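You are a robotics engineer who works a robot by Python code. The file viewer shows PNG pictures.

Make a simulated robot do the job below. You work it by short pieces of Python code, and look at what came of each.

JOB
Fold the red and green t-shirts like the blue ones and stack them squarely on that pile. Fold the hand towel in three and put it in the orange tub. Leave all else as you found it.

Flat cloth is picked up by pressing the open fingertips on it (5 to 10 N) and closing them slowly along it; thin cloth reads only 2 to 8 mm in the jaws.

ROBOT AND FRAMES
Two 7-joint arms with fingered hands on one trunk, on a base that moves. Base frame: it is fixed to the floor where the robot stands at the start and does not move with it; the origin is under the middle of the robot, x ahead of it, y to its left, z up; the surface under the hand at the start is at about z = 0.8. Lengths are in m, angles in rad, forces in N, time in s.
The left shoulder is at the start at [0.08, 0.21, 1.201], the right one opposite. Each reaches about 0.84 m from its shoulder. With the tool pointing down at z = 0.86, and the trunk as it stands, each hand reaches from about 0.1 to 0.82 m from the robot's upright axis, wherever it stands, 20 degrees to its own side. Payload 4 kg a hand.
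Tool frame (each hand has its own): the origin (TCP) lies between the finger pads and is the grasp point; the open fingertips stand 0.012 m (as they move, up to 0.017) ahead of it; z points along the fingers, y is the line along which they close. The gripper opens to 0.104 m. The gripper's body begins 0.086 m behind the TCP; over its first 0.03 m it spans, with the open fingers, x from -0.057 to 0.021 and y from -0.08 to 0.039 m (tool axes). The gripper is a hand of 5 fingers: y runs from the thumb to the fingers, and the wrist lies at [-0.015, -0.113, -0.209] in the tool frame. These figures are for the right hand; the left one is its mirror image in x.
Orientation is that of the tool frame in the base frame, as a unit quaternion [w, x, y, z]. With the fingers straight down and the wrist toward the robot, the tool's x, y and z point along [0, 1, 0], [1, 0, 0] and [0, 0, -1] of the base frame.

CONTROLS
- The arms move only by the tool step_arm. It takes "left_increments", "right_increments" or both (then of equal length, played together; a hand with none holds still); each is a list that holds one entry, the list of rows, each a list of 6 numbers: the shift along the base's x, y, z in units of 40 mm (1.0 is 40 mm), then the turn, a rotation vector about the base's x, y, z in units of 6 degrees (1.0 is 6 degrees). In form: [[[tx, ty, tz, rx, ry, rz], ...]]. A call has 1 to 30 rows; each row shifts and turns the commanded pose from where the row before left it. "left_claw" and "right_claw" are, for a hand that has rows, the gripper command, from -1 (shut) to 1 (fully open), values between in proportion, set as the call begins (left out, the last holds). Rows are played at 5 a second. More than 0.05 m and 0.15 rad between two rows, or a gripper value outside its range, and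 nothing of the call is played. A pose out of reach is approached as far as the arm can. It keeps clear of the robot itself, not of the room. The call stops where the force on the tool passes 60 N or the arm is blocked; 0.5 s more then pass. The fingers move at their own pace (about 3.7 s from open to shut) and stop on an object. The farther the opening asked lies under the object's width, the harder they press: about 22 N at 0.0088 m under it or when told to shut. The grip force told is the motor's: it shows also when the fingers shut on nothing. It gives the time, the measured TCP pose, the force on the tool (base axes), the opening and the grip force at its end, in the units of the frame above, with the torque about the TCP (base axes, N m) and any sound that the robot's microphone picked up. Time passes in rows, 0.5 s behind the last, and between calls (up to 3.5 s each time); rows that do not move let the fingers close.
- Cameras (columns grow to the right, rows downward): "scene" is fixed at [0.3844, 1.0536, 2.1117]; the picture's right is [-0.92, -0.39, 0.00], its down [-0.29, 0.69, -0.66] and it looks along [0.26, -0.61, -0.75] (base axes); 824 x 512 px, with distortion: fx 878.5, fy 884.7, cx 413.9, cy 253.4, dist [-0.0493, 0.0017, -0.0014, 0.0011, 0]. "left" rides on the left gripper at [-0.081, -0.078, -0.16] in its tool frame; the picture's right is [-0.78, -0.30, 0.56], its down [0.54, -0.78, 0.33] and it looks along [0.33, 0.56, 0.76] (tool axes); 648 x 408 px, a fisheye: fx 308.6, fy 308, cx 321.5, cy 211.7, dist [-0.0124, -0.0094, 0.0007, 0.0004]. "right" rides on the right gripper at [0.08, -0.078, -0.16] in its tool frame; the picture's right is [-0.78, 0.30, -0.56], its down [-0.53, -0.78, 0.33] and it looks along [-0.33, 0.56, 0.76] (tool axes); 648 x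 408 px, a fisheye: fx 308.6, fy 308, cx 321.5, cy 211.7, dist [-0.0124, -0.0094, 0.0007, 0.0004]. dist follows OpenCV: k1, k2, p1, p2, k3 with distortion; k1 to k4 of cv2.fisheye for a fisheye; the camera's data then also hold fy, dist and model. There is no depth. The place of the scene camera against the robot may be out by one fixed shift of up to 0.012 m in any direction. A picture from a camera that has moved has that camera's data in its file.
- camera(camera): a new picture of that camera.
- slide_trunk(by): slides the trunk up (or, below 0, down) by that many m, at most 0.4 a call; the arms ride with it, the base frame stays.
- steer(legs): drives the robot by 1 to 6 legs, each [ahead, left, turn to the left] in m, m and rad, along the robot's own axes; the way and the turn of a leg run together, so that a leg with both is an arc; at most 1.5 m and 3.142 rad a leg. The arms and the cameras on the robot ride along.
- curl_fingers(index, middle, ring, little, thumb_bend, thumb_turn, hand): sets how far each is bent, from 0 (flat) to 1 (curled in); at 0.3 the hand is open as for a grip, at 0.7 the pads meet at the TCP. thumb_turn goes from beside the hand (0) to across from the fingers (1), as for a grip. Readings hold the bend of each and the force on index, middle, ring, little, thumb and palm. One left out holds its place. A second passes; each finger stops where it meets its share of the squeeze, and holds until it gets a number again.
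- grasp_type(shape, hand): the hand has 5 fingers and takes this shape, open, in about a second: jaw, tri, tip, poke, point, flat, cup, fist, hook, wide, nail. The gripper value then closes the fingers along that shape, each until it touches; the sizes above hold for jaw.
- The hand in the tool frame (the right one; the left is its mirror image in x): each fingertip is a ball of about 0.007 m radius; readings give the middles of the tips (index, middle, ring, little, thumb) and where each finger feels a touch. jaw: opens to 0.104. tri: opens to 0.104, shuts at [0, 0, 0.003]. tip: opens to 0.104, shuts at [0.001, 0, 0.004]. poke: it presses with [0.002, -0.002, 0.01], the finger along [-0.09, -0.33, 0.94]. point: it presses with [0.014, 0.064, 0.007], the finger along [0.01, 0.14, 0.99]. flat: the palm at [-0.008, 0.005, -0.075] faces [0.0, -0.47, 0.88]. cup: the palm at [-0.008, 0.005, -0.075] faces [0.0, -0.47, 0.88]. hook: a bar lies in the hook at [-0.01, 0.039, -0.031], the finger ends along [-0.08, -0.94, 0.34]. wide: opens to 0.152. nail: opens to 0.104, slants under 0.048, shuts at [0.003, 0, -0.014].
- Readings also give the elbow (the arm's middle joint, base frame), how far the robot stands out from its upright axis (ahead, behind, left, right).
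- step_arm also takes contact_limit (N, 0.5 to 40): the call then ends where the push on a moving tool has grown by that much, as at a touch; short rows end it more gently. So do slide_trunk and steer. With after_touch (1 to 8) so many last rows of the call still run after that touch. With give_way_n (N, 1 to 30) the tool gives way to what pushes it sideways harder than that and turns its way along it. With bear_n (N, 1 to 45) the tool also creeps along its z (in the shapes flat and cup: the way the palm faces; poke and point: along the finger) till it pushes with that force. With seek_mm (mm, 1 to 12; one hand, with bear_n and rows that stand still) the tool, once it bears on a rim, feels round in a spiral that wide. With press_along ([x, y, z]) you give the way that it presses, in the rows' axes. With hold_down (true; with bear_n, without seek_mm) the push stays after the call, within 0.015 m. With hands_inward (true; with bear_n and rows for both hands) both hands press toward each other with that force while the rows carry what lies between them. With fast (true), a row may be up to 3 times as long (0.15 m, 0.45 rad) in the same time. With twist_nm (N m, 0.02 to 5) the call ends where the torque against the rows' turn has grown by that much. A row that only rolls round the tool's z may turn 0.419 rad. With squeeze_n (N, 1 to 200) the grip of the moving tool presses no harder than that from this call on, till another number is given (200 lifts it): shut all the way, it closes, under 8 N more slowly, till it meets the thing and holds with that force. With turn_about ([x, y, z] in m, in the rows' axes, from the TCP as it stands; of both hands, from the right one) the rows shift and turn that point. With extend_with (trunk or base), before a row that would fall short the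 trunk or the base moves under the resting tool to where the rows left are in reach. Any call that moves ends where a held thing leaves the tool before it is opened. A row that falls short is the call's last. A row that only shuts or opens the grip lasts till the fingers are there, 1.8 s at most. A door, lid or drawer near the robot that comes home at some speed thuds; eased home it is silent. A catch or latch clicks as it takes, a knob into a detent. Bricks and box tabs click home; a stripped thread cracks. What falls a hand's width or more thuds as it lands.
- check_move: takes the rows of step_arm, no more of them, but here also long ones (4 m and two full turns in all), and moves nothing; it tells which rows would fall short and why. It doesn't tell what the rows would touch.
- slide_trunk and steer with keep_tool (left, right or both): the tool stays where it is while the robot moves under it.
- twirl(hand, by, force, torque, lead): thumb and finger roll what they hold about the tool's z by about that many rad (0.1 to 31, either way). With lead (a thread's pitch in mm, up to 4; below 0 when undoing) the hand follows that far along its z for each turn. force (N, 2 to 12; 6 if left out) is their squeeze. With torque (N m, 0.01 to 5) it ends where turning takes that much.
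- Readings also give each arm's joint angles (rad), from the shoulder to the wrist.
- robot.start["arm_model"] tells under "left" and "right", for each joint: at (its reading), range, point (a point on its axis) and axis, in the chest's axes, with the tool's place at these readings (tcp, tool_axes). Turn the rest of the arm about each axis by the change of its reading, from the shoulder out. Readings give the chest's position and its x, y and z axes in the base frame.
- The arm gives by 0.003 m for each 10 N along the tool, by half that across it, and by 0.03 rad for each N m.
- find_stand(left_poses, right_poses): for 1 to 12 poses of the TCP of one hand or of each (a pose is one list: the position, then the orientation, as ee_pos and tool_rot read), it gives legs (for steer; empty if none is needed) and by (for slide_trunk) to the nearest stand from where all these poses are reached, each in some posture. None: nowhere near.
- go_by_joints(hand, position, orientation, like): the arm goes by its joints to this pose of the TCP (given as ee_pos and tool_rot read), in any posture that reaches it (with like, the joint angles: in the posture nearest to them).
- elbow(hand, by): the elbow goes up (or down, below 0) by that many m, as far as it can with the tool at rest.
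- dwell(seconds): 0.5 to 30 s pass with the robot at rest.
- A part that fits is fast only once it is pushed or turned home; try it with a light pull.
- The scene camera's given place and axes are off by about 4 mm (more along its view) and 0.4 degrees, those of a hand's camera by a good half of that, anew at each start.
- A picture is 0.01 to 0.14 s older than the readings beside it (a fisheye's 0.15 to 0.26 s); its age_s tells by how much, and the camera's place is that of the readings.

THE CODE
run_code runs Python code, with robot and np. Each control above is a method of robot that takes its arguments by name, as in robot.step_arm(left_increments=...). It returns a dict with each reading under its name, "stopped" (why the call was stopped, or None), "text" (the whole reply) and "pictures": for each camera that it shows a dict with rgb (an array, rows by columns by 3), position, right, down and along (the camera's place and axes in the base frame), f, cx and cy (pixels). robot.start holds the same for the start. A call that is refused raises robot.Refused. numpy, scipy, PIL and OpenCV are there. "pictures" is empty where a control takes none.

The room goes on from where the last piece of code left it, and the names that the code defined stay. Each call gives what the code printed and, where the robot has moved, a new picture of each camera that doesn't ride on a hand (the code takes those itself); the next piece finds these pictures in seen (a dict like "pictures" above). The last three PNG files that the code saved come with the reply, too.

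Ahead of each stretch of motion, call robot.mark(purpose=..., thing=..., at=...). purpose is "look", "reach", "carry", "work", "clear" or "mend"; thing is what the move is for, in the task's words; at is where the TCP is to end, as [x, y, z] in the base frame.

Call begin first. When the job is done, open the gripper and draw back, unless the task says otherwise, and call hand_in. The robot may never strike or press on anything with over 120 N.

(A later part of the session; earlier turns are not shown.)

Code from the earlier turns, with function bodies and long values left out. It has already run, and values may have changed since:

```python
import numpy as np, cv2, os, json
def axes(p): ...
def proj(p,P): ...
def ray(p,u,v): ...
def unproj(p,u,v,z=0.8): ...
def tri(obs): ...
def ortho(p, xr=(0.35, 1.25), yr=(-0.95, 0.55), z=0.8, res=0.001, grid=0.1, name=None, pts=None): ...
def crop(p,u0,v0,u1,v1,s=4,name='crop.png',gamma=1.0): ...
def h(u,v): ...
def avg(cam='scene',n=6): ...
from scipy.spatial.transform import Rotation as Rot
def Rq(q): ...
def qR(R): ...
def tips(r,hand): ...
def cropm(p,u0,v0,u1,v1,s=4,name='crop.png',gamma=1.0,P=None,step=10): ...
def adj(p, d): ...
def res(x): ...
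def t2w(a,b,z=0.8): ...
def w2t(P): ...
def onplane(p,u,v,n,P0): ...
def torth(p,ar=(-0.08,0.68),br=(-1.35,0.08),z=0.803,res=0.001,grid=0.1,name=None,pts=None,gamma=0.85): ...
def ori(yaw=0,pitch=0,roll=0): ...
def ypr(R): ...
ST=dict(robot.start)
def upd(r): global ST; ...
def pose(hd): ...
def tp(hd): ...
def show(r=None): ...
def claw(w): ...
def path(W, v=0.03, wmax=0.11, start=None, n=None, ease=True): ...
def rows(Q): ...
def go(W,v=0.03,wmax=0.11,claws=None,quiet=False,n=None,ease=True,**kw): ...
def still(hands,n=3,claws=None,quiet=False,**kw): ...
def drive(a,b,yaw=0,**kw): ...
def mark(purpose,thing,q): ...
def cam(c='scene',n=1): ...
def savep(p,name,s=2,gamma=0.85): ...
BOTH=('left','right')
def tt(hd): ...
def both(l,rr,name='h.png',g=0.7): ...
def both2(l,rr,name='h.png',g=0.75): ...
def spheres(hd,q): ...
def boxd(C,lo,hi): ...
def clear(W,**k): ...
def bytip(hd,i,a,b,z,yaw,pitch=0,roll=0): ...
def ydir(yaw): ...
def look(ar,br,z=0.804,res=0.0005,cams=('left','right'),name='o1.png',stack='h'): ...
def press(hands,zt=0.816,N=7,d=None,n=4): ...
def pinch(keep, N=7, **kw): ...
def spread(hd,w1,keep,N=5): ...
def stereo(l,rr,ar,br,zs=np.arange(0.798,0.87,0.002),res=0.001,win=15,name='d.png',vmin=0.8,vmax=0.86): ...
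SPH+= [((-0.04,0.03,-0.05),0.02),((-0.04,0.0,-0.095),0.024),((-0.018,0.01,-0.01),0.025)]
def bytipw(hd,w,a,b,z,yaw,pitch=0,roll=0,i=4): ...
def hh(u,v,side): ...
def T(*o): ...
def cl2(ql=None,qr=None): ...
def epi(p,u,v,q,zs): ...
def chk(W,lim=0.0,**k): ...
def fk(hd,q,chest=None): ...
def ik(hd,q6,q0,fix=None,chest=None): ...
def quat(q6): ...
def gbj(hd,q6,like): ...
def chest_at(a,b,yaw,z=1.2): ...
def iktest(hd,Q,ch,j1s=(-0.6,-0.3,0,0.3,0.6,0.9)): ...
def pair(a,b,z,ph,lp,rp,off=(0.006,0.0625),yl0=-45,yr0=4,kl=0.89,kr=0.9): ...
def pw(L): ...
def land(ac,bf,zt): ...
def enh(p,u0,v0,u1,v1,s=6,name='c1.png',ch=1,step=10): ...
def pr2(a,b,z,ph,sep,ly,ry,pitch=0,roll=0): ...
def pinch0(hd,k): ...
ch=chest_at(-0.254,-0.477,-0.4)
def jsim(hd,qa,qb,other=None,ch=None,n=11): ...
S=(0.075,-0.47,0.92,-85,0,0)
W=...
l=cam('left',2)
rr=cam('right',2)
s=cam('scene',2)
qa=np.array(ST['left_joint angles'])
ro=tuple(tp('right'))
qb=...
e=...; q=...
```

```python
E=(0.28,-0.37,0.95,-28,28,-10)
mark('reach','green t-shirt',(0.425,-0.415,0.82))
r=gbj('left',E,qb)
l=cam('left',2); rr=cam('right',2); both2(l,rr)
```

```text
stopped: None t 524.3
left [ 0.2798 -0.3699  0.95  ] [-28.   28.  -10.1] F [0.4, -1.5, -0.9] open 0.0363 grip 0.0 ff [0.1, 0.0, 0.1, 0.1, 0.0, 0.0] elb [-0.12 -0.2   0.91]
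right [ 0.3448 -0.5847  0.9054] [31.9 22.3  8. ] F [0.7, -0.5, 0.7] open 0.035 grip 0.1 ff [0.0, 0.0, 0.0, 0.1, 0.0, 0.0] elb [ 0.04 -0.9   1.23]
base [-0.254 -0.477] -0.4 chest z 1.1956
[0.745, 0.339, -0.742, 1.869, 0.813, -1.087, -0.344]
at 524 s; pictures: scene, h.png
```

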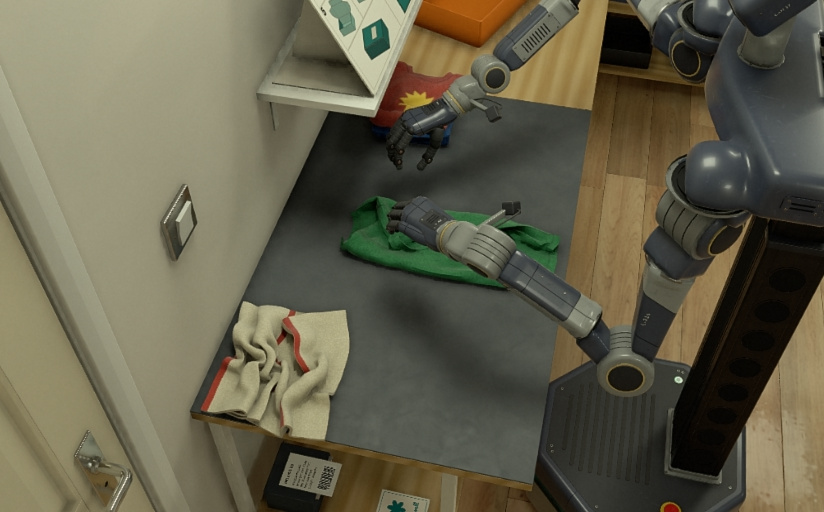

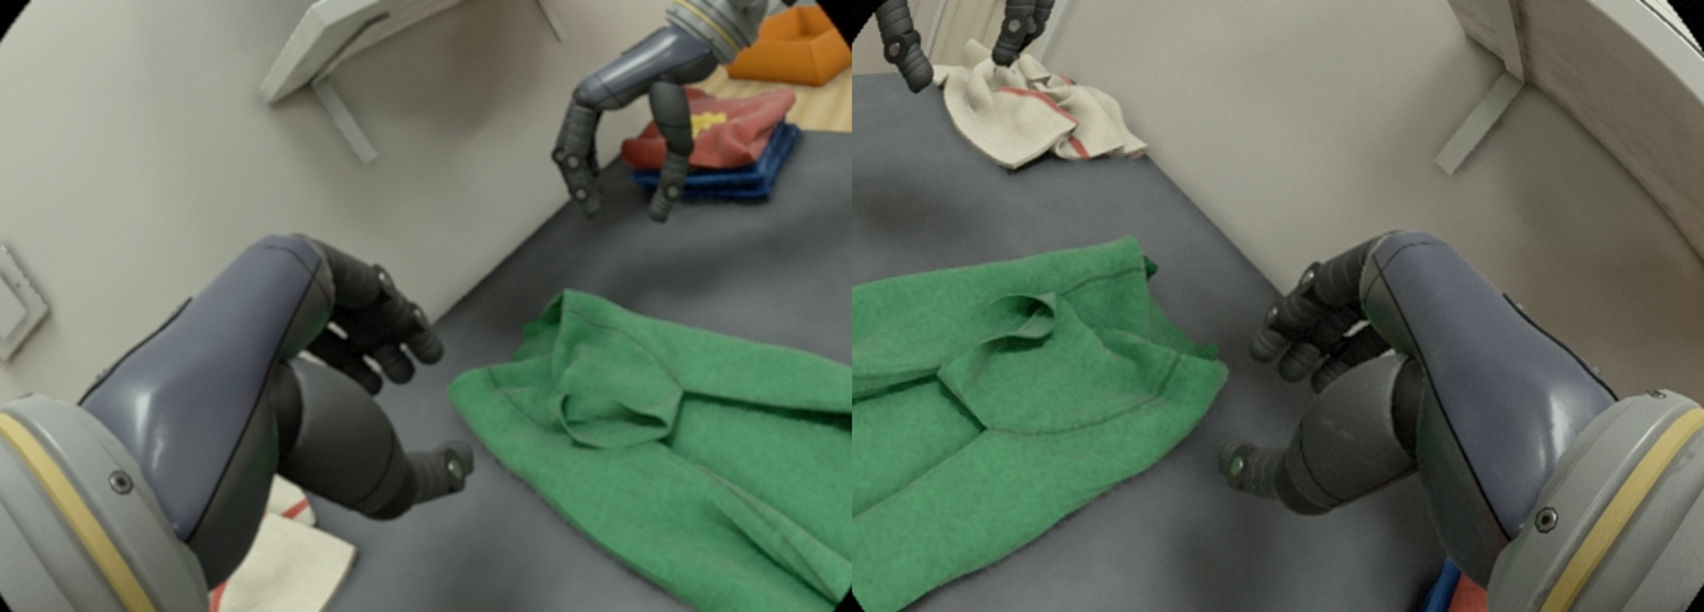

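```python
l=cam('left',3); rr=cam('right',3); s=cam('scene',3)
enh(l,320,175,520,330,6,'c1.png')
enh(rr,90,140,310,330,6,'c2.png')
torth(s,ar=(0.25,0.5),br=(-0.62,-0.34),z=0.812,res=0.0003,grid=0.05,name='o.png',gamma=0.7)
```

```text
at 524 s; pictures: c1.png, c2.png, o.png
```

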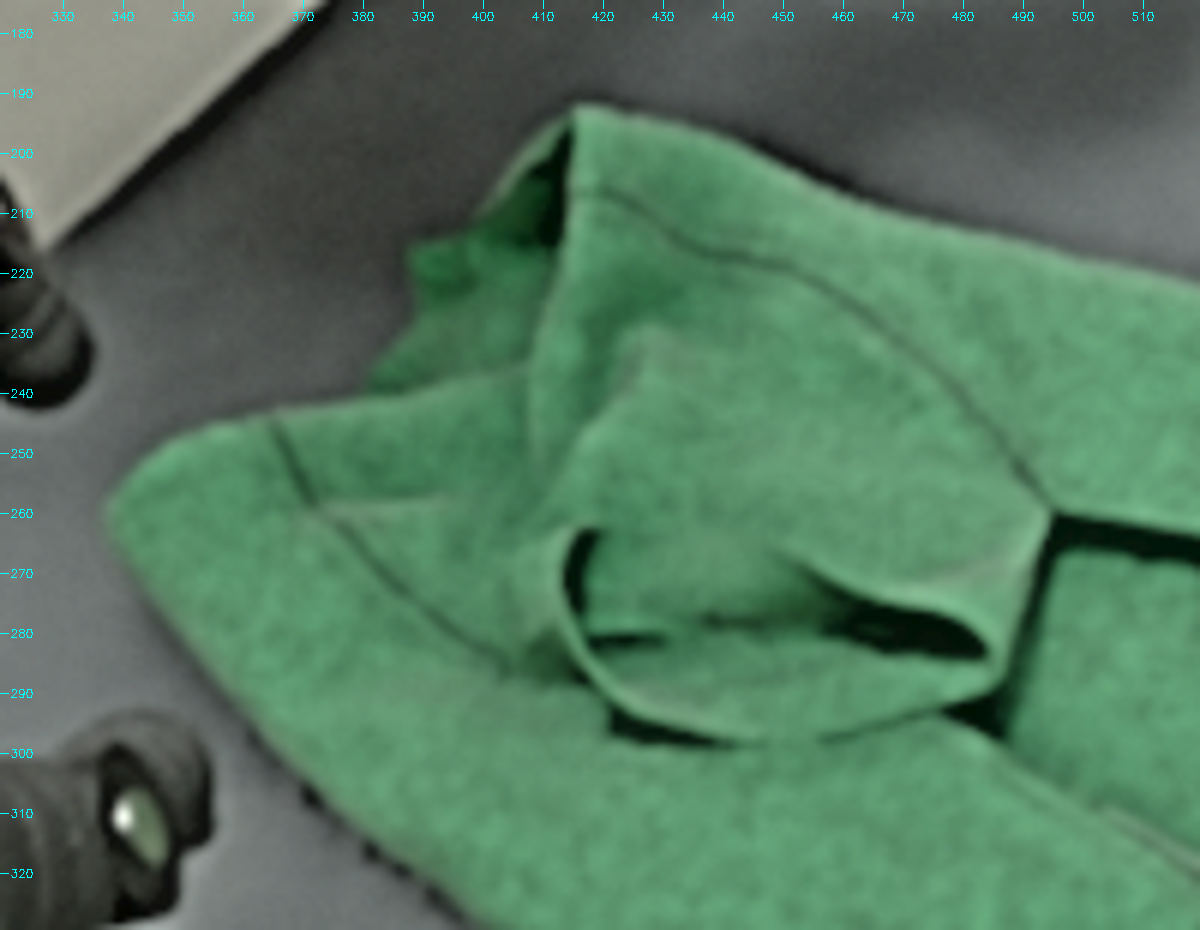

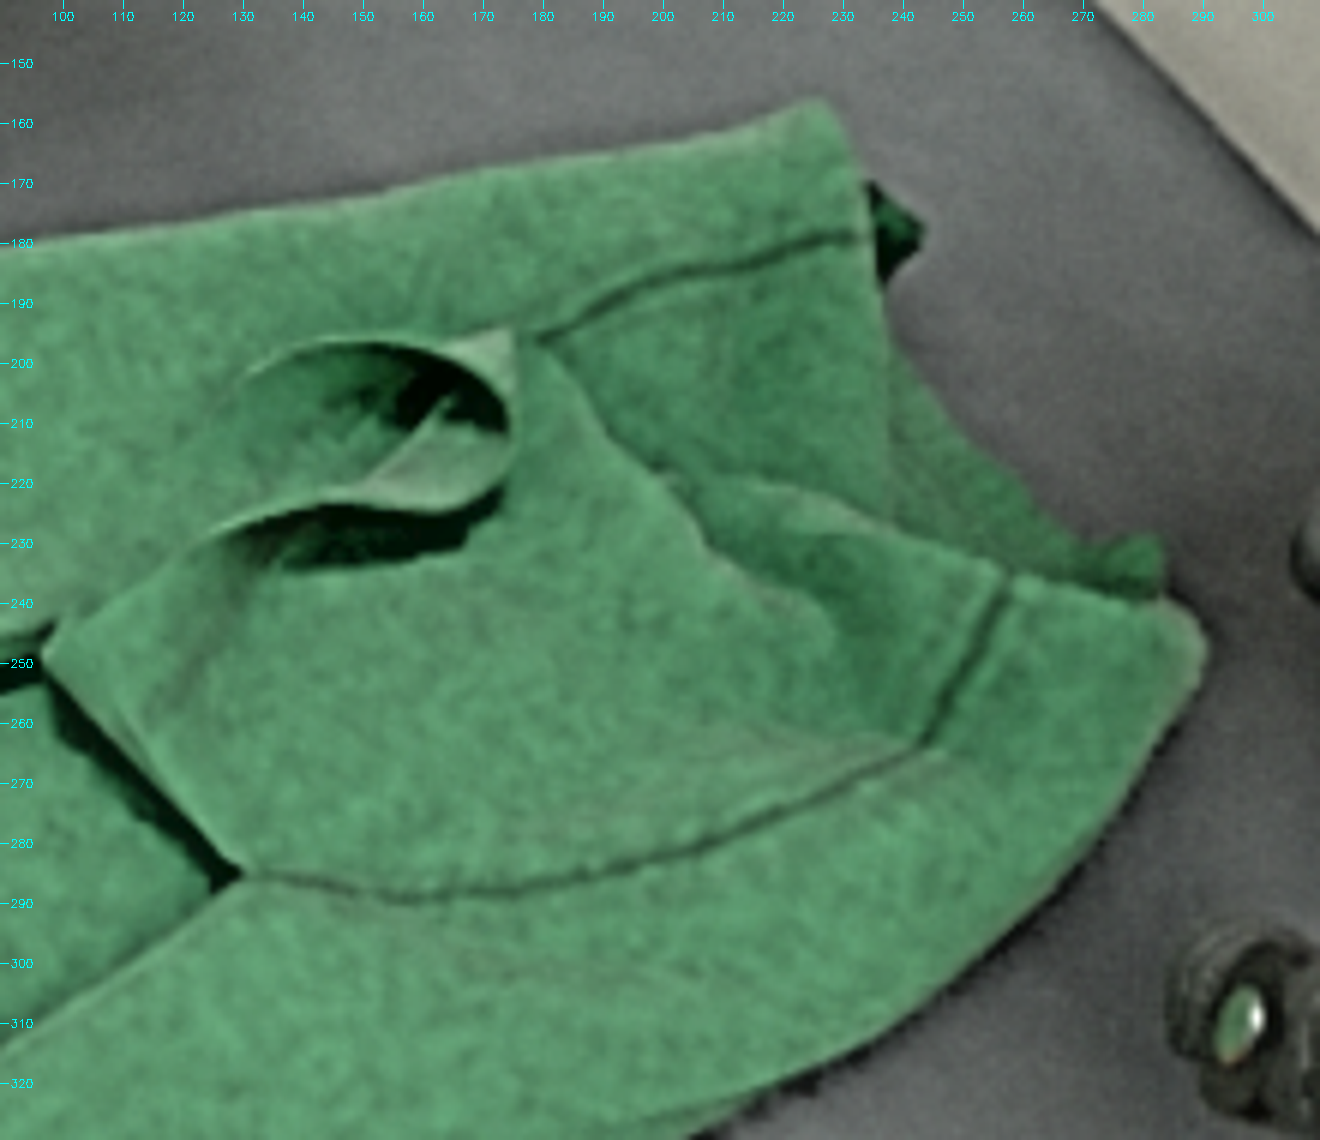

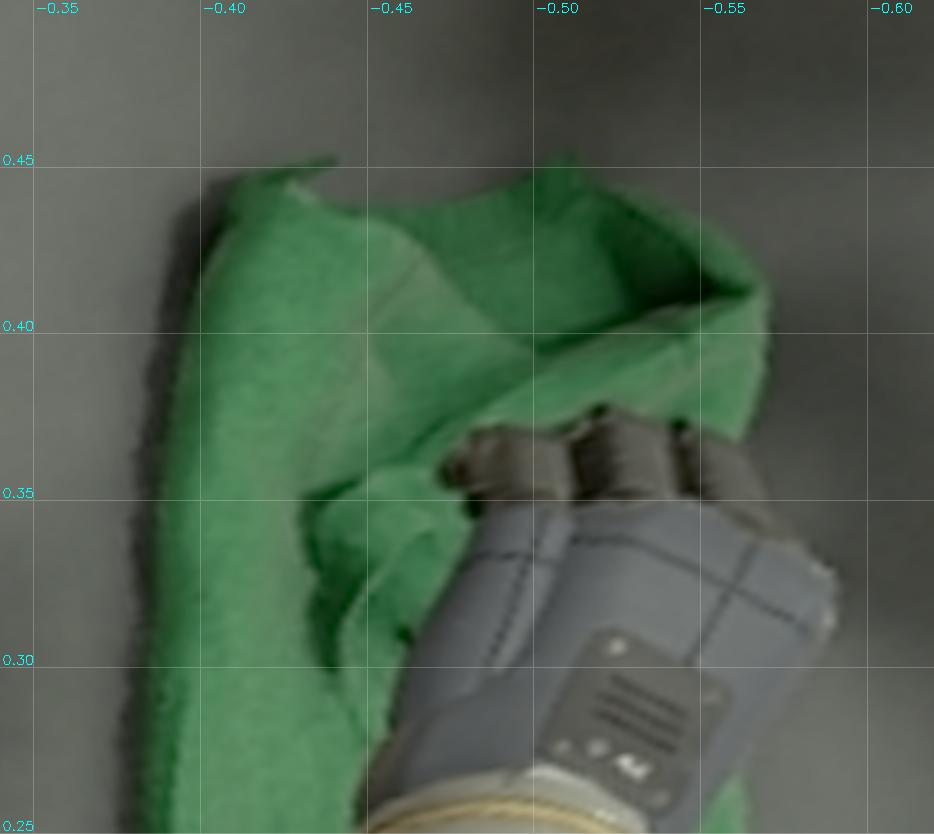

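```python
print('L corner',T((l,339,258),(rr,226,157)))
print('L armhole',T((l,365,244),(rr,234,179)))
print('R corner',T((l,417,192),(rr,290,246)))
print('R armhole',T((l,415,206),(rr,257,235)))
print('R neck',T((l,388,216),(rr,283,229)))
print('cuff curl',T((l,417,262),(rr,174,222)),T((l,420,290),(rr,174,195)))
print('R armpit',T((l,495,260),(rr,130,285)))
```

```text
L corner (array([ 0.4272, -0.4098,  0.838 ]), [0.0001, 0.0001])
L armhole (array([ 0.4146, -0.4438,  0.8364]), [0.0007, 0.0007])
R corner (array([ 0.4068, -0.5413,  0.8427]), [0.0007, 0.0007])
R armhole (array([ 0.3865, -0.5168,  0.8425]), [0.0017, 0.0017])
R neck (array([ 0.4507, -0.5091,  0.8135]), [0.0005, 0.0005])
cuff curl (array([ 0.3391, -0.4603,  0.8191]), [0.0047, 0.0047]) (array([ 0.3356, -0.4373,  0.8159]), [0.0142, 0.0142])
R armpit (array([ 0.2677, -0.5029,  0.8148]), [0.0002, 0.0002])
at 524 s; pictures: none, as the robot has not moved
```

```python
Lq=(0.421,-0.417,0.86,-19,0,-11); Rq=(0.409,-0.532,0.86,19,0,11)
print(cl2(Lq,Rq))
W={'left':[(0.37,-0.398,0.915,-23,14,-11),(0.414,-0.414,0.882,-20,3,-11),Lq],'right':[(0.378,-0.558,0.895,25,13,10),(0.404,-0.536,0.878,20,3,11),Rq]}
if chk(W,v=0.025):
    go(W,v=0.025,claws={'left':claw(0.037),'right':claw(0.039)})
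    print(ST['right_joint angles'],ST['left_joint angles'])
    l=cam('left',2); rr=cam('right',2); both2(l,rr)
    look((0.3,0.52),(-0.62,-0.34),z=0.825,res=0.0004)
```

```text
[0.056 0.103 0.003 0.115 0.018 4.    4.   ]
Traceback (most recent call last):
  File "code22", line 9, in clear
    P=path(W,**k); out={}
  File "code9", line 29, in path
    s0=tp(hd) if start is None else np.array(start[hd],float)
       ~~^^^^
  File "code9", line 18, in tp
    p,R=pose(hd); return np.r_[w2t(p),ypr(R)]
        ~~~~^^^^
  File "code9", line 16, in pose
    def pose(hd): return np.array(ST[hd+'_ee_pos']),Rq(ST[hd+'_tool_rot'])
                                                    ~~^^^^^^^^^^^^^^^^^^^^
TypeError: 'tuple' object is not callable
at 524 s; pictures: none, as the robot has not moved
```

```python
def Rq(q): return Rot.from_quat([q[1],q[2],q[3],q[0]])
show(); print(SPH)
for qr in [(0.409,-0.532,0.818,19,0,11),(0.409,-0.532,0.86,19,0,11),(0.409,-0.532,0.86,19,8,11),(0.395,-0.532,0.84,19,2,11),(0.38,-0.532,0.87,19,6,11),(0.33,-0.532,0.94,19,6,12)]:
    C,rad=spheres('right',qr); d=boxd(C,np.array([0.38,-0.95,1.095]),np.array([0.62,-0.478,1.42]))-rad
    print(qr,d.round(3))
```

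```text
left [ 0.2798 -0.3699  0.95  ] [-28.   28.  -10.1] F [0.4, -1.5, -0.9] open 0.0363 grip 0.0 ff [0.1, 0.0, 0.1, 0.1, 0.0, 0.0] elb [-0.12 -0.2   0.91]
right [ 0.3448 -0.5847  0.9054] [31.9 22.3  8. ] F [0.7, -0.5, 0.7] open 0.035 grip 0.1 ff [0.0, 0.0, 0.0, 0.1, 0.0, 0.0] elb [ 0.04 -0.9   1.23]
base [-0.254 -0.477] -0.4 chest z 1.1956
[((-0.015, -0.113, -0.209), 0.065), ((-0.015, -0.071, -0.153), 0.048), ((-0.018, -0.03, -0.11), 0.045), ((-0.018, 0.01, -0.09), 0.04), ((0.08, -0.078, -0.165), 0.03), ((-0.015, 0.04, -0.05), 0.03), ((0, -0.05, -0.06), 0.02), ((-0.04, 0.03, -0.05), 0.02), ((-0.04, 0.0, -0.095), 0.024), ((-0.018, 0.01, -0.01), 0.025)]
(0.409, -0.532, 0.818, 19, 0, 11) [0.031 0.084 0.127 0.152 0.086 0.201 0.199 0.216 0.167 0.246]
(0.409, -0.532, 0.86, 19, 0, 11) [0.003 0.043 0.085 0.11  0.053 0.159 0.157 0.174 0.125 0.204]
(0.409, -0.532, 0.86, 19, 8, 11) [0.034 0.06  0.091 0.11  0.079 0.154 0.165 0.17  0.126 0.202]
(0.395, -0.532, 0.84, 19, 2, 11) [0.034 0.07  0.107 0.13  0.083 0.177 0.18  0.193 0.145 0.223]
(0.38, -0.532, 0.87, 19, 6, 11) [0.049 0.061 0.082 0.1   0.09  0.145 0.159 0.161 0.116 0.193]
(0.33, -0.532, 0.94, 19, 6, 12) [0.092 0.069 0.048 0.039 0.125 0.076 0.122 0.092 0.057 0.127]
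at 524 s; pictures: none, as the robot has not moved
```

```python
QL=(0.421,-0.417,0.858,-19,7,-11); QR=(0.409,-0.532,0.858,19,8,11)
W={'left':[(0.37,-0.398,0.915,-23,17,-11),(0.414,-0.414,0.882,-20,10,-11),QL],'right':[(0.375,-0.558,0.893,25,18,10),(0.403,-0.536,0.876,20,12,11),QR]}
if chk(W,v=0.025):
    go(W,v=0.025,claws={'left':claw(0.037),'right':claw(0.039)})
    print(ST['right_joint angles'],ST['left_joint angles'])
    l=cam('left',2); rr=cam('right',2); both2(l,rr)
    look((0.3,0.52),(-0.62,-0.34),z=0.825,res=0.0004)
    print(tt('left').round(3),tt('right').round(3))
```

```text
clear {'left': {'shelf': np.float64(0.079), 'wall': np.float64(0.109), 'table': np.float64(0.041)}, 'right': {'shelf': np.float64(0.035), 'wall': np.float64(0.122), 'table': np.float64(0.041)}, 'hands': np.float64(0.033)}
9 rows: every row is in reach
stopped: None t 526.6
left [ 0.421  -0.4169  0.8573] [-19.1   7.1 -10.7] F [-1.1, 0.3, -0.8] open 0.0372 grip 0.1 ff [0.1, 0.0, 0.0, 0.0, 0.0, 0.0] elb [ 0.03 -0.21  0.98]
right [ 0.409  -0.5315  0.8574] [19.2  8.  10.9] F [-1.5, 0.2, 0.5] open 0.0381 grip 0.0 ff [0.0, 0.0, 0.0, 0.0, 0.0, 0.1] elb [ 0.11 -0.75  1.25]
base [-0.254 -0.477] -0.4 chest z 1.1956
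[0.171, 1.716, -2.564, 1.091, 2.599, -0.031, -0.019] [0.236, 0.841, -0.702, 1.035, 0.661, -0.942, 0.047]
[[ 0.443 -0.432  0.857]
 [ 0.448 -0.415  0.854]
 [ 0.455 -0.401  0.856]
 [ 0.46  -0.385  0.865]
 [ 0.397 -0.409  0.852]] [[ 0.432 -0.517  0.858]
 [ 0.437 -0.532  0.855]
 [ 0.444 -0.548  0.855]
 [ 0.45  -0.564  0.865]
 [ 0.383 -0.54   0.85 ]]
at 527 s; pictures: scene, h.png, o1.png
```

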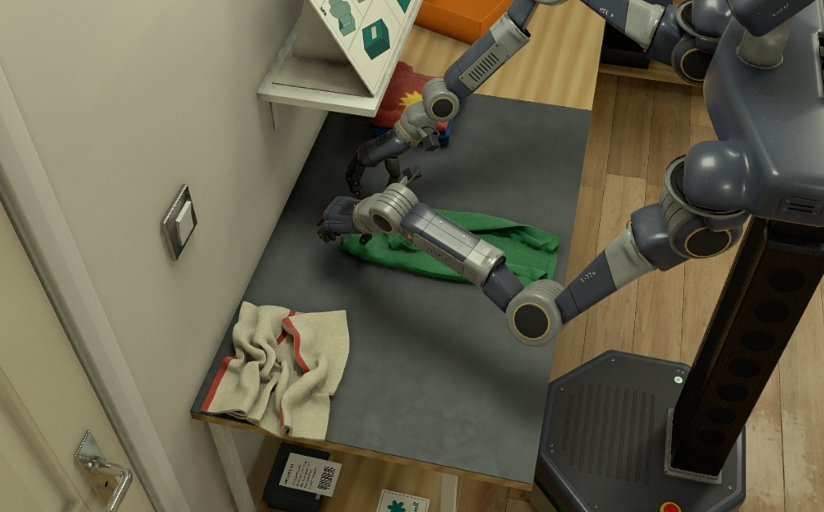

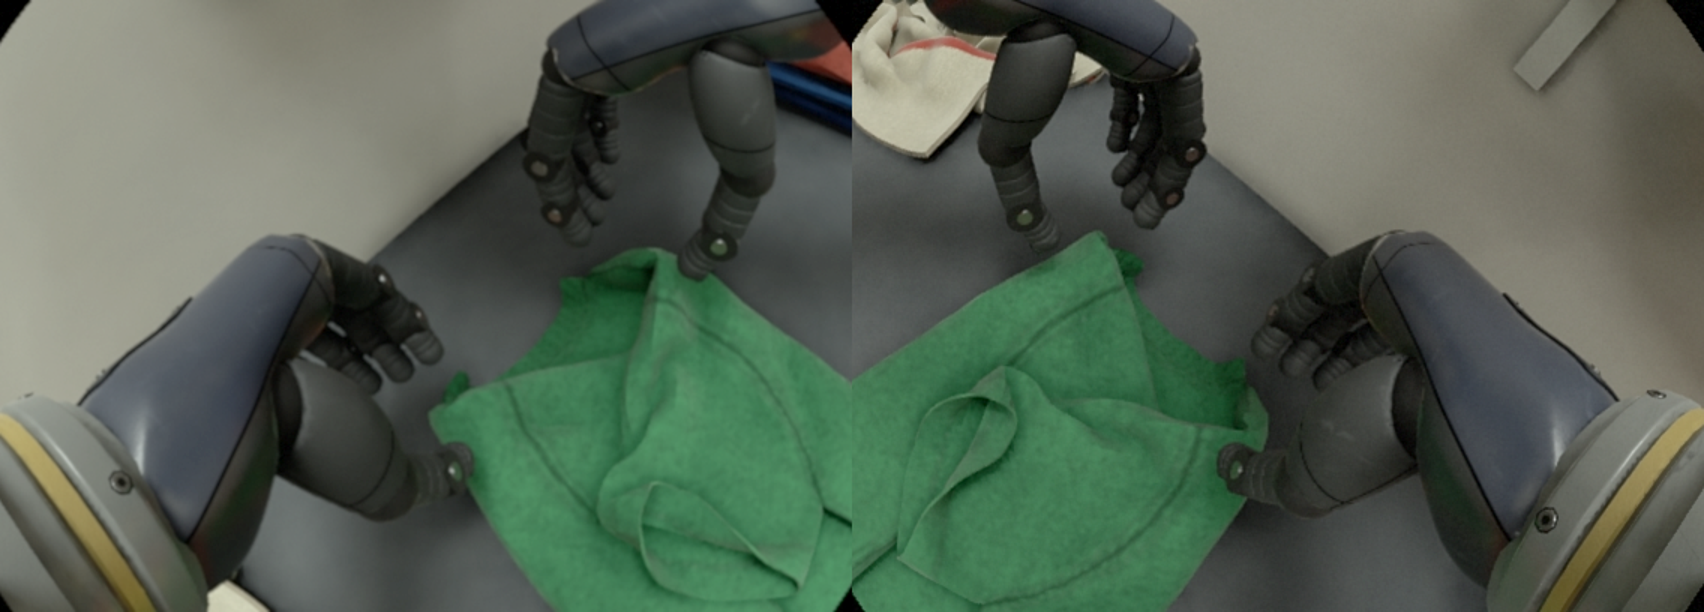

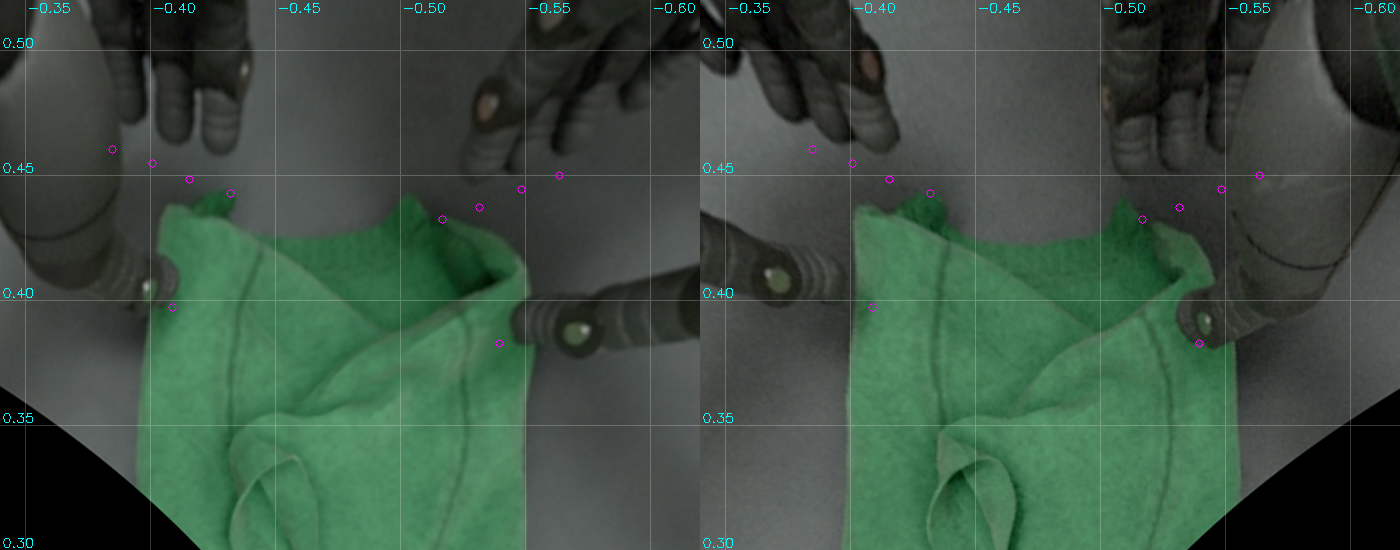

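```python
W={'left':[(0.421,-0.421,0.838,-19,3,-12),(0.421,-0.422,0.824,-19,0,-12.5)],'right':[(0.409,-0.531,0.838,19,3,12),(0.409,-0.531,0.824,19,0,12.5)]}
if chk(W,n=5):
    go(W,n=5,quiet=True)
    r=press(BOTH,0.8165,N=7,n=4); show(r)
    l=cam('left',2); rr=cam('right',2); both2(l,rr)
    print(tt('left').round(3),tt('right').round(3)); print(ST['right_joint angles'])
```

```text
clear {'left': {'shelf': np.float64(0.079), 'wall': np.float64(0.103), 'table': np.float64(0.005)}, 'right': {'shelf': np.float64(0.026), 'wall': np.float64(0.115), 'table': np.float64(0.005)}, 'hands': np.float64(0.021)}
5 rows: every row is in reach
stopped: None t 529.8
left [ 0.4215 -0.4226  0.8156] [-18.9   0.2 -12.7] F [0.7, 1.6, 6.3] open 0.0372 grip 0.0 ff [0.1, 0.0, 0.0, 0.1, 0.0, 0.0] elb [ 0.05 -0.22  1.  ]
right [ 0.409  -0.5305  0.8155] [19.2  0.4 12.7] F [-1.3, -0.1, 8.1] open 0.0403 grip 0.1 ff [0.0, 0.0, 0.0, 0.0, 0.0, 0.1] elb [ 0.12 -0.76  1.2 ]
base [-0.254 -0.477] -0.4 chest z 1.1981
[[ 0.444 -0.437  0.813]
 [ 0.448 -0.422  0.809]
 [ 0.455 -0.406  0.81 ]
 [ 0.461 -0.391  0.818]
 [ 0.397 -0.415  0.813]] [[ 0.432 -0.516  0.813]
 [ 0.437 -0.531  0.809]
 [ 0.444 -0.547  0.808]
 [ 0.451 -0.562  0.818]
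 [ 0.382 -0.539  0.812]]
[0.185, 1.52, -2.363, 0.86, 2.339, -0.283, 0.063]
at 530 s; pictures: scene, h.png
```

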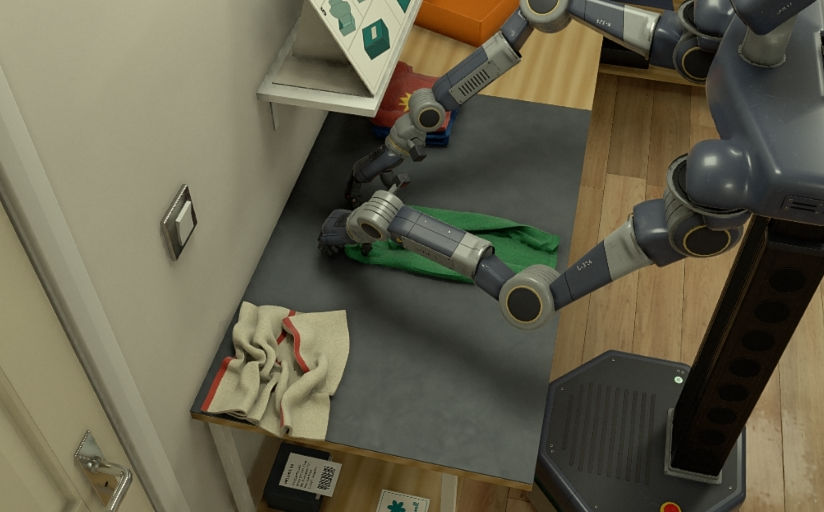

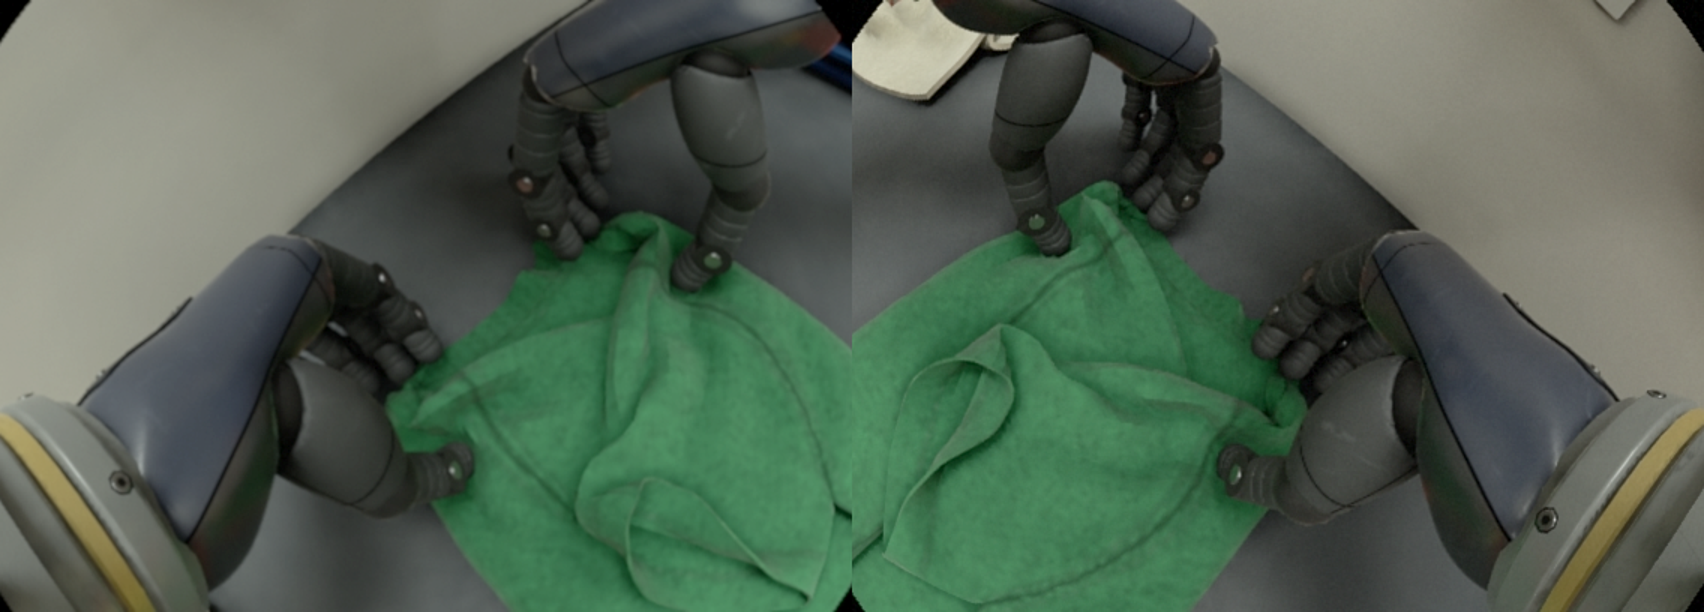

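```python
mark('work','green t-shirt',(0.09,-0.535,0.85))
pinch({'left':-1,'right':-1},N=7)
W={'left':[(0.394,-0.417,0.85,-19,2,-12.5),(0.368,-0.417,0.90,-19,3,-12.5),(0.318,-0.417,0.945,-19,0,-13)],
   'right':[(0.382,-0.535,0.85,19,2,12.5),(0.362,-0.535,0.895,19,3,12.5),(0.316,-0.535,0.937,19,0,13)]}
if chk(W,v=0.02):
    go(W,v=0.02)
print(ST['right_joint angles'],ST['left_joint angles'])
l=cam('left',2); rr=cam('right',2); both2(l,rr)
```

```text
stopped: None t 532.3
left [ 0.4042 -0.4176  0.8156] [-18.9   0.4 -12.8] F [0.3, -0.2, 6.4] open 0.0 grip 22.2 ff [0.1, 0.0, 0.0, 0.0, 0.1, 0.0] elb [ 0.03 -0.21  0.98]
right [ 0.3917 -0.5356  0.8159] [19.   0.6 12.8] F [1.5, 0.1, 5.9] open 0.0 grip 22.0 ff [0.0, 0.0, 0.0, 0.0, 0.0, 0.0] elb [ 0.12 -0.77  1.21]
base [-0.254 -0.477] -0.4 chest z 1.1981
clear {'left': {'shelf': np.float64(0.081), 'wall': np.float64(0.12), 'table': np.float64(-0.004)}, 'right': {'shelf': np.float64(0.039), 'wall': np.float64(0.133), 'table': np.float64(-0.003)}, 'hands': np.float64(0.032)}
10 rows: every row is in reach
stopped: None t 534.9
left [ 0.3166 -0.417   0.9407] [-19.   -0.4 -12.9] F [-0.7, -0.9, -1.0] open 0.0 grip 22.3 ff [0.1, 0.0, 0.0, 0.0, 0.0, 0.1] elb [ 0.02 -0.19  0.98]
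right [ 0.3138 -0.5364  0.9328] [19.1 -0.4 12.9] F [0.2, 0.9, 0.0] open 0.0 grip 21.8 ff [0.1, 0.0, 0.0, 0.0, 0.0, 0.1] elb [ 0.07 -0.83  1.3 ]
base [-0.254 -0.477] -0.4 chest z 1.1957
[0.454, 1.897, -2.192, 1.52, 1.623, -0.367, 0.878] [0.335, 0.796, -0.702, 1.525, 0.63, -1.44, 0.279]
at 535 s; pictures: scene, h.png
```

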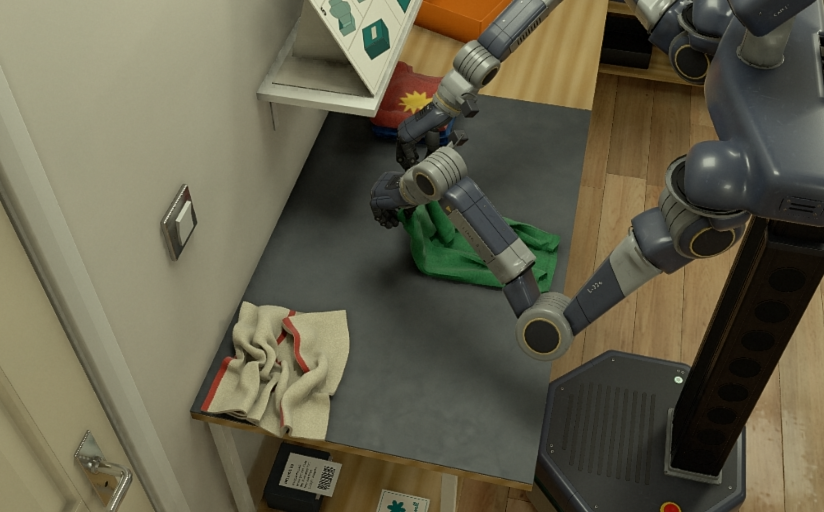

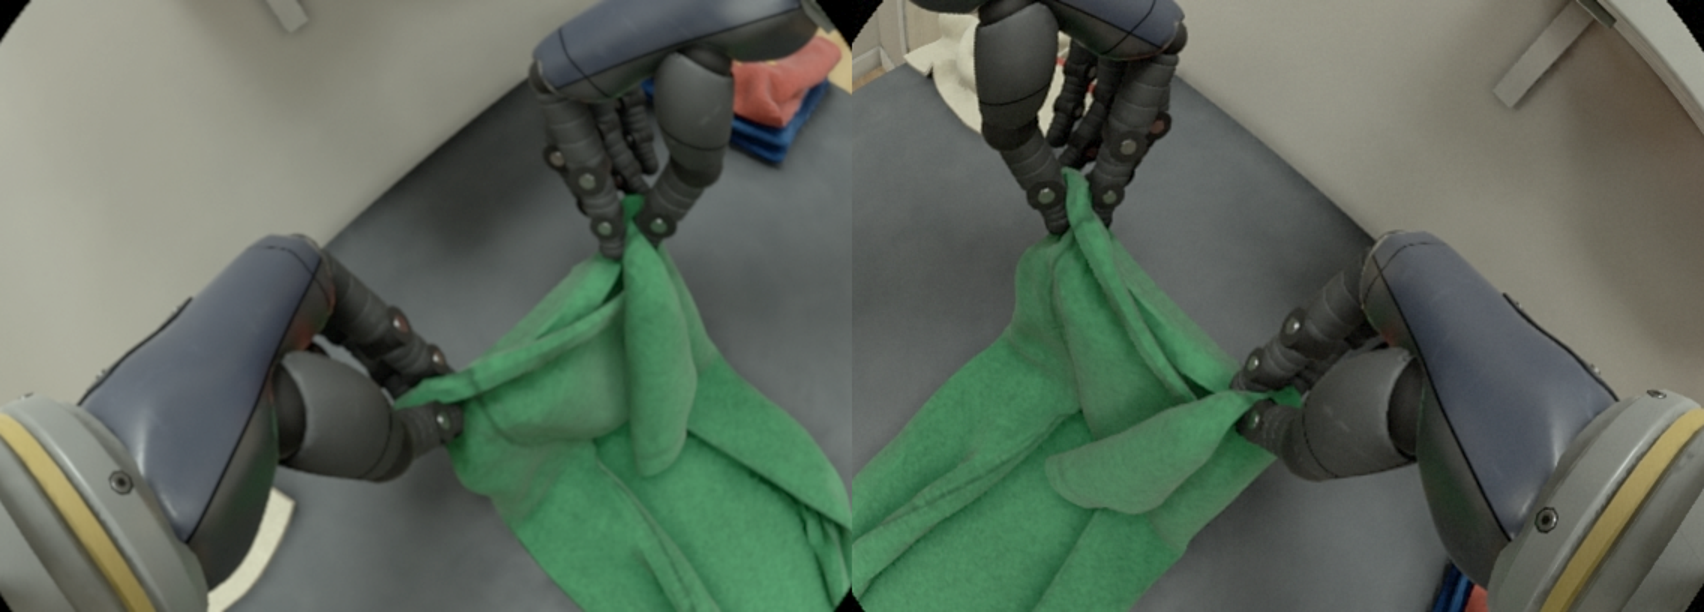

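```python
drive(-0.41,-0.475,0)
l=cam('left',2); rr=cam('right',2); both2(l,rr,'c1.png')
W={'left':[(0.115,-0.416,0.905,-19,-9,-15),(0.088,-0.415,0.872,-19,-15,-17),(0.078,-0.414,0.856,-19,-18,-18)],
   'right':[(0.122,-0.534,0.90,19,-9,15),(0.10,-0.534,0.87,19,-15,17),(0.092,-0.534,0.856,19,-18,18)]}
if chk(W,v=0.016):
    go(W,v=0.016)
print(ST['right_joint angles'],ST['left_joint angles'])
l=cam('left',2); rr=cam('right',2); both2(l,rr)
s=cam('scene',2); torth(s,ar=(-0.05,0.35),br=(-0.7,-0.28),z=0.82,res=0.0005,grid=0.05,name='o.png',gamma=0.7)
```

```text
stopped: None t 538.3
left [ 0.1615 -0.4126  0.9398] [-18.7  -0.6 -12.9] F [0.3, -1.5, -0.1] open 0.0 grip 21.9 ff [0.0, 0.0, 0.0, 0.1, 0.1, 0.1] elb [-0.14 -0.19  0.98]
right [ 0.1597 -0.5319  0.9323] [19.4 -0.4 12.9] F [0.9, 1.8, 0.4] open 0.0 grip 21.9 ff [0.0, 0.0, 0.0, 0.0, 0.0, 0.1] elb [-0.08 -0.85  1.27]
base [-0.408 -0.479] -0.2 chest z 1.1963
clear {'left': {'shelf': np.float64(0.188), 'wall': np.float64(0.362), 'table': np.float64(0.032)}, 'right': {'shelf': np.float64(0.173), 'wall': np.float64(0.364), 'table': np.float64(0.032)}, 'hands': np.float64(0.025)}
9 rows: every row is in reach
stopped: None t 540.8
left [ 0.0776 -0.4141  0.8561] [-19.2 -17.8 -18.1] F [0.8, -1.5, -0.7] open 0.0 grip 22.5 ff [0.0, 0.0, 0.0, 0.1, 0.0, 0.1] elb [-0.18 -0.2   0.94]
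right [ 0.0916 -0.534   0.8563] [ 18.9 -18.   17.9] F [0.6, 0.1, 2.2] open 0.0 grip 22.2 ff [0.2, 0.0, 0.1, 0.0, 0.1, 0.0] elb [-0.07 -0.85  1.22]
base [-0.408 -0.479] -0.2 chest z 1.195
[0.504, 1.625, -2.07, 1.47, 1.709, -0.651, 0.724] [0.367, 0.616, -0.744, 1.536, 0.642, -1.588, 0.321]
at 544 s; pictures: scene, c1.png, h.png, o.png
```

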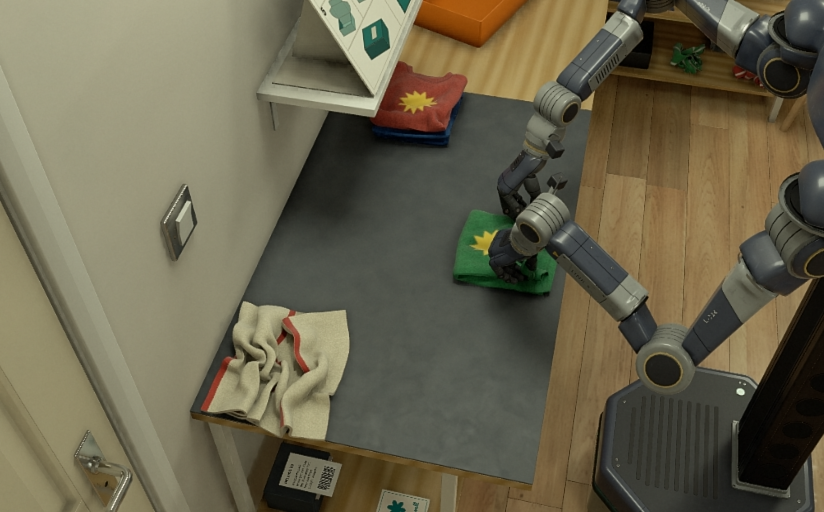

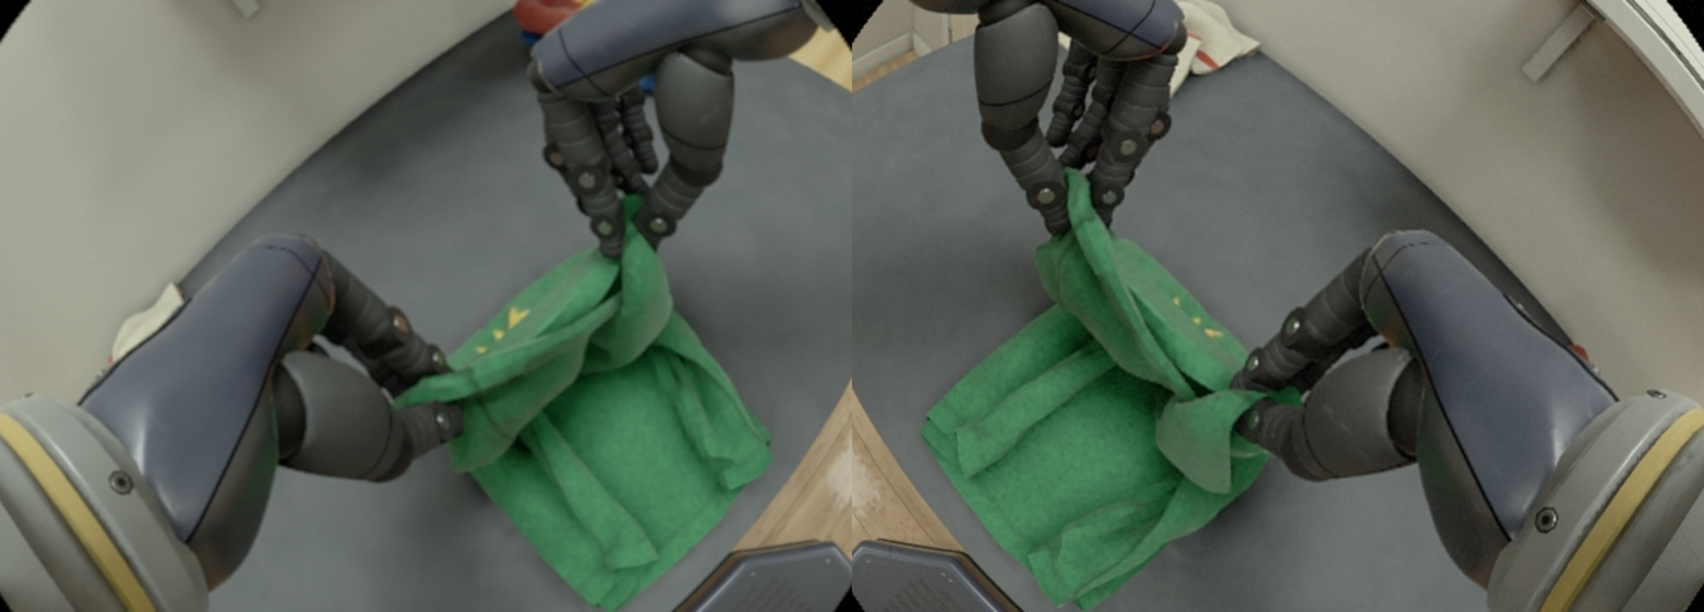

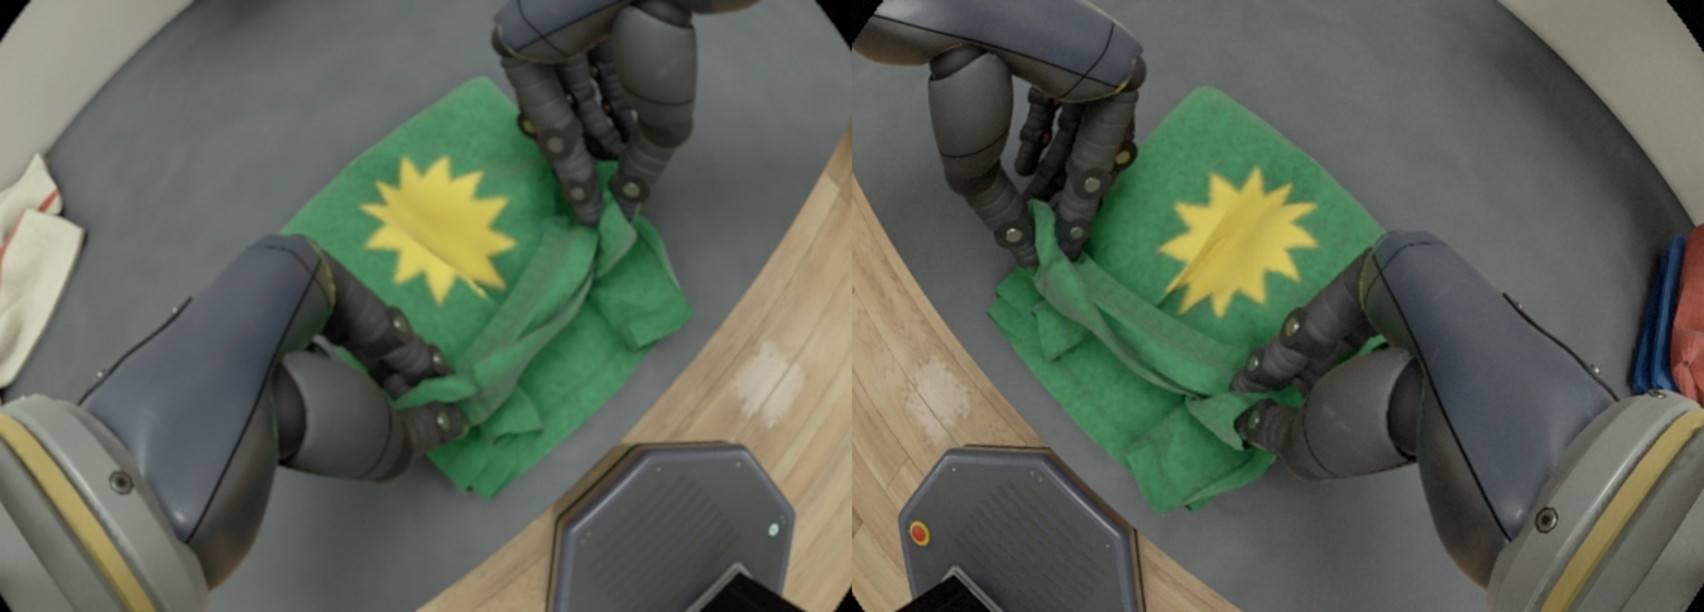

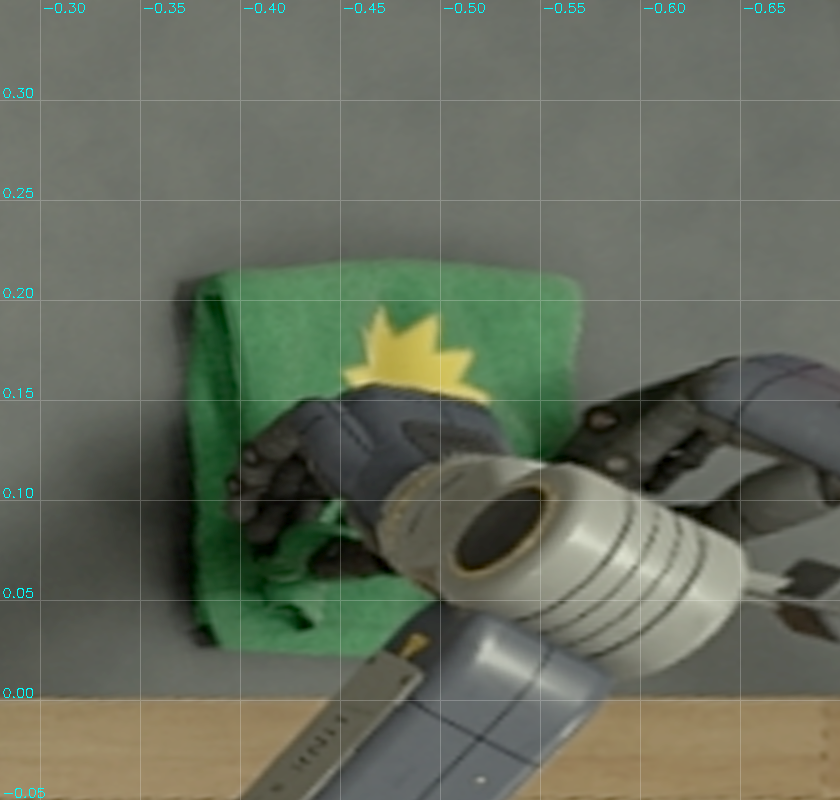

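```python
W1={'left':[(0.098,-0.419,0.853,-19,-18,-18)],'right':[(0.112,-0.529,0.853,19,-18,18)]}
W2={'left':[(0.05,-0.418,0.851,-19,-18,-18),(-0.012,-0.417,0.849,-19,-18,-18)],'right':[(0.06,-0.53,0.851,19,-18,18),(-0.006,-0.531,0.849,19,-18,18)]}
if chk({h:W1[h]+W2[h] for h in BOTH},v=0.014):
    go(W1,n=7,claws={'left':claw(0.045),'right':claw(0.045)},quiet=True)
    l=cam('left',2); rr=cam('right',2); both2(l,rr,'c1.png')
    go(W2,v=0.012)
l=cam('left',2); rr=cam('right',2); both2(l,rr)
s=cam('scene',2); torth(s,ar=(-0.05,0.35),br=(-0.7,-0.28),z=0.82,res=0.0005,grid=0.05,name='o.png',gamma=0.7)
```

```text
clear {'left': {'shelf': np.float64(0.263), 'wall': np.float64(0.414), 'table': np.float64(0.025)}, 'right': {'shelf': np.float64(0.223), 'wall': np.float64(0.4), 'table': np.float64(0.025)}, 'hands': np.float64(0.016)}
12 rows: every row is in reach
stopped: None t 555.6
left [-0.0117 -0.4172  0.8491] [-19.2 -17.9 -18. ] F [0.6, -0.2, -0.2] open 0.044 grip 0.1 ff [0.0, 0.0, 0.0, 0.1, 0.0, 0.0] elb [-0.26 -0.21  0.91]
right [-0.0054 -0.531   0.8496] [ 19.  -18.   18.3] F [-0.6, -0.1, -0.1] open 0.0462 grip 0.0 ff [0.0, 0.0, 0.0, 0.0, 0.0, 0.0] elb [-0.09 -0.86  1.25]
base [-0.408 -0.479] -0.2 chest z 1.196
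at 556 s; pictures: scene, c1.png, h.png, o.png
```

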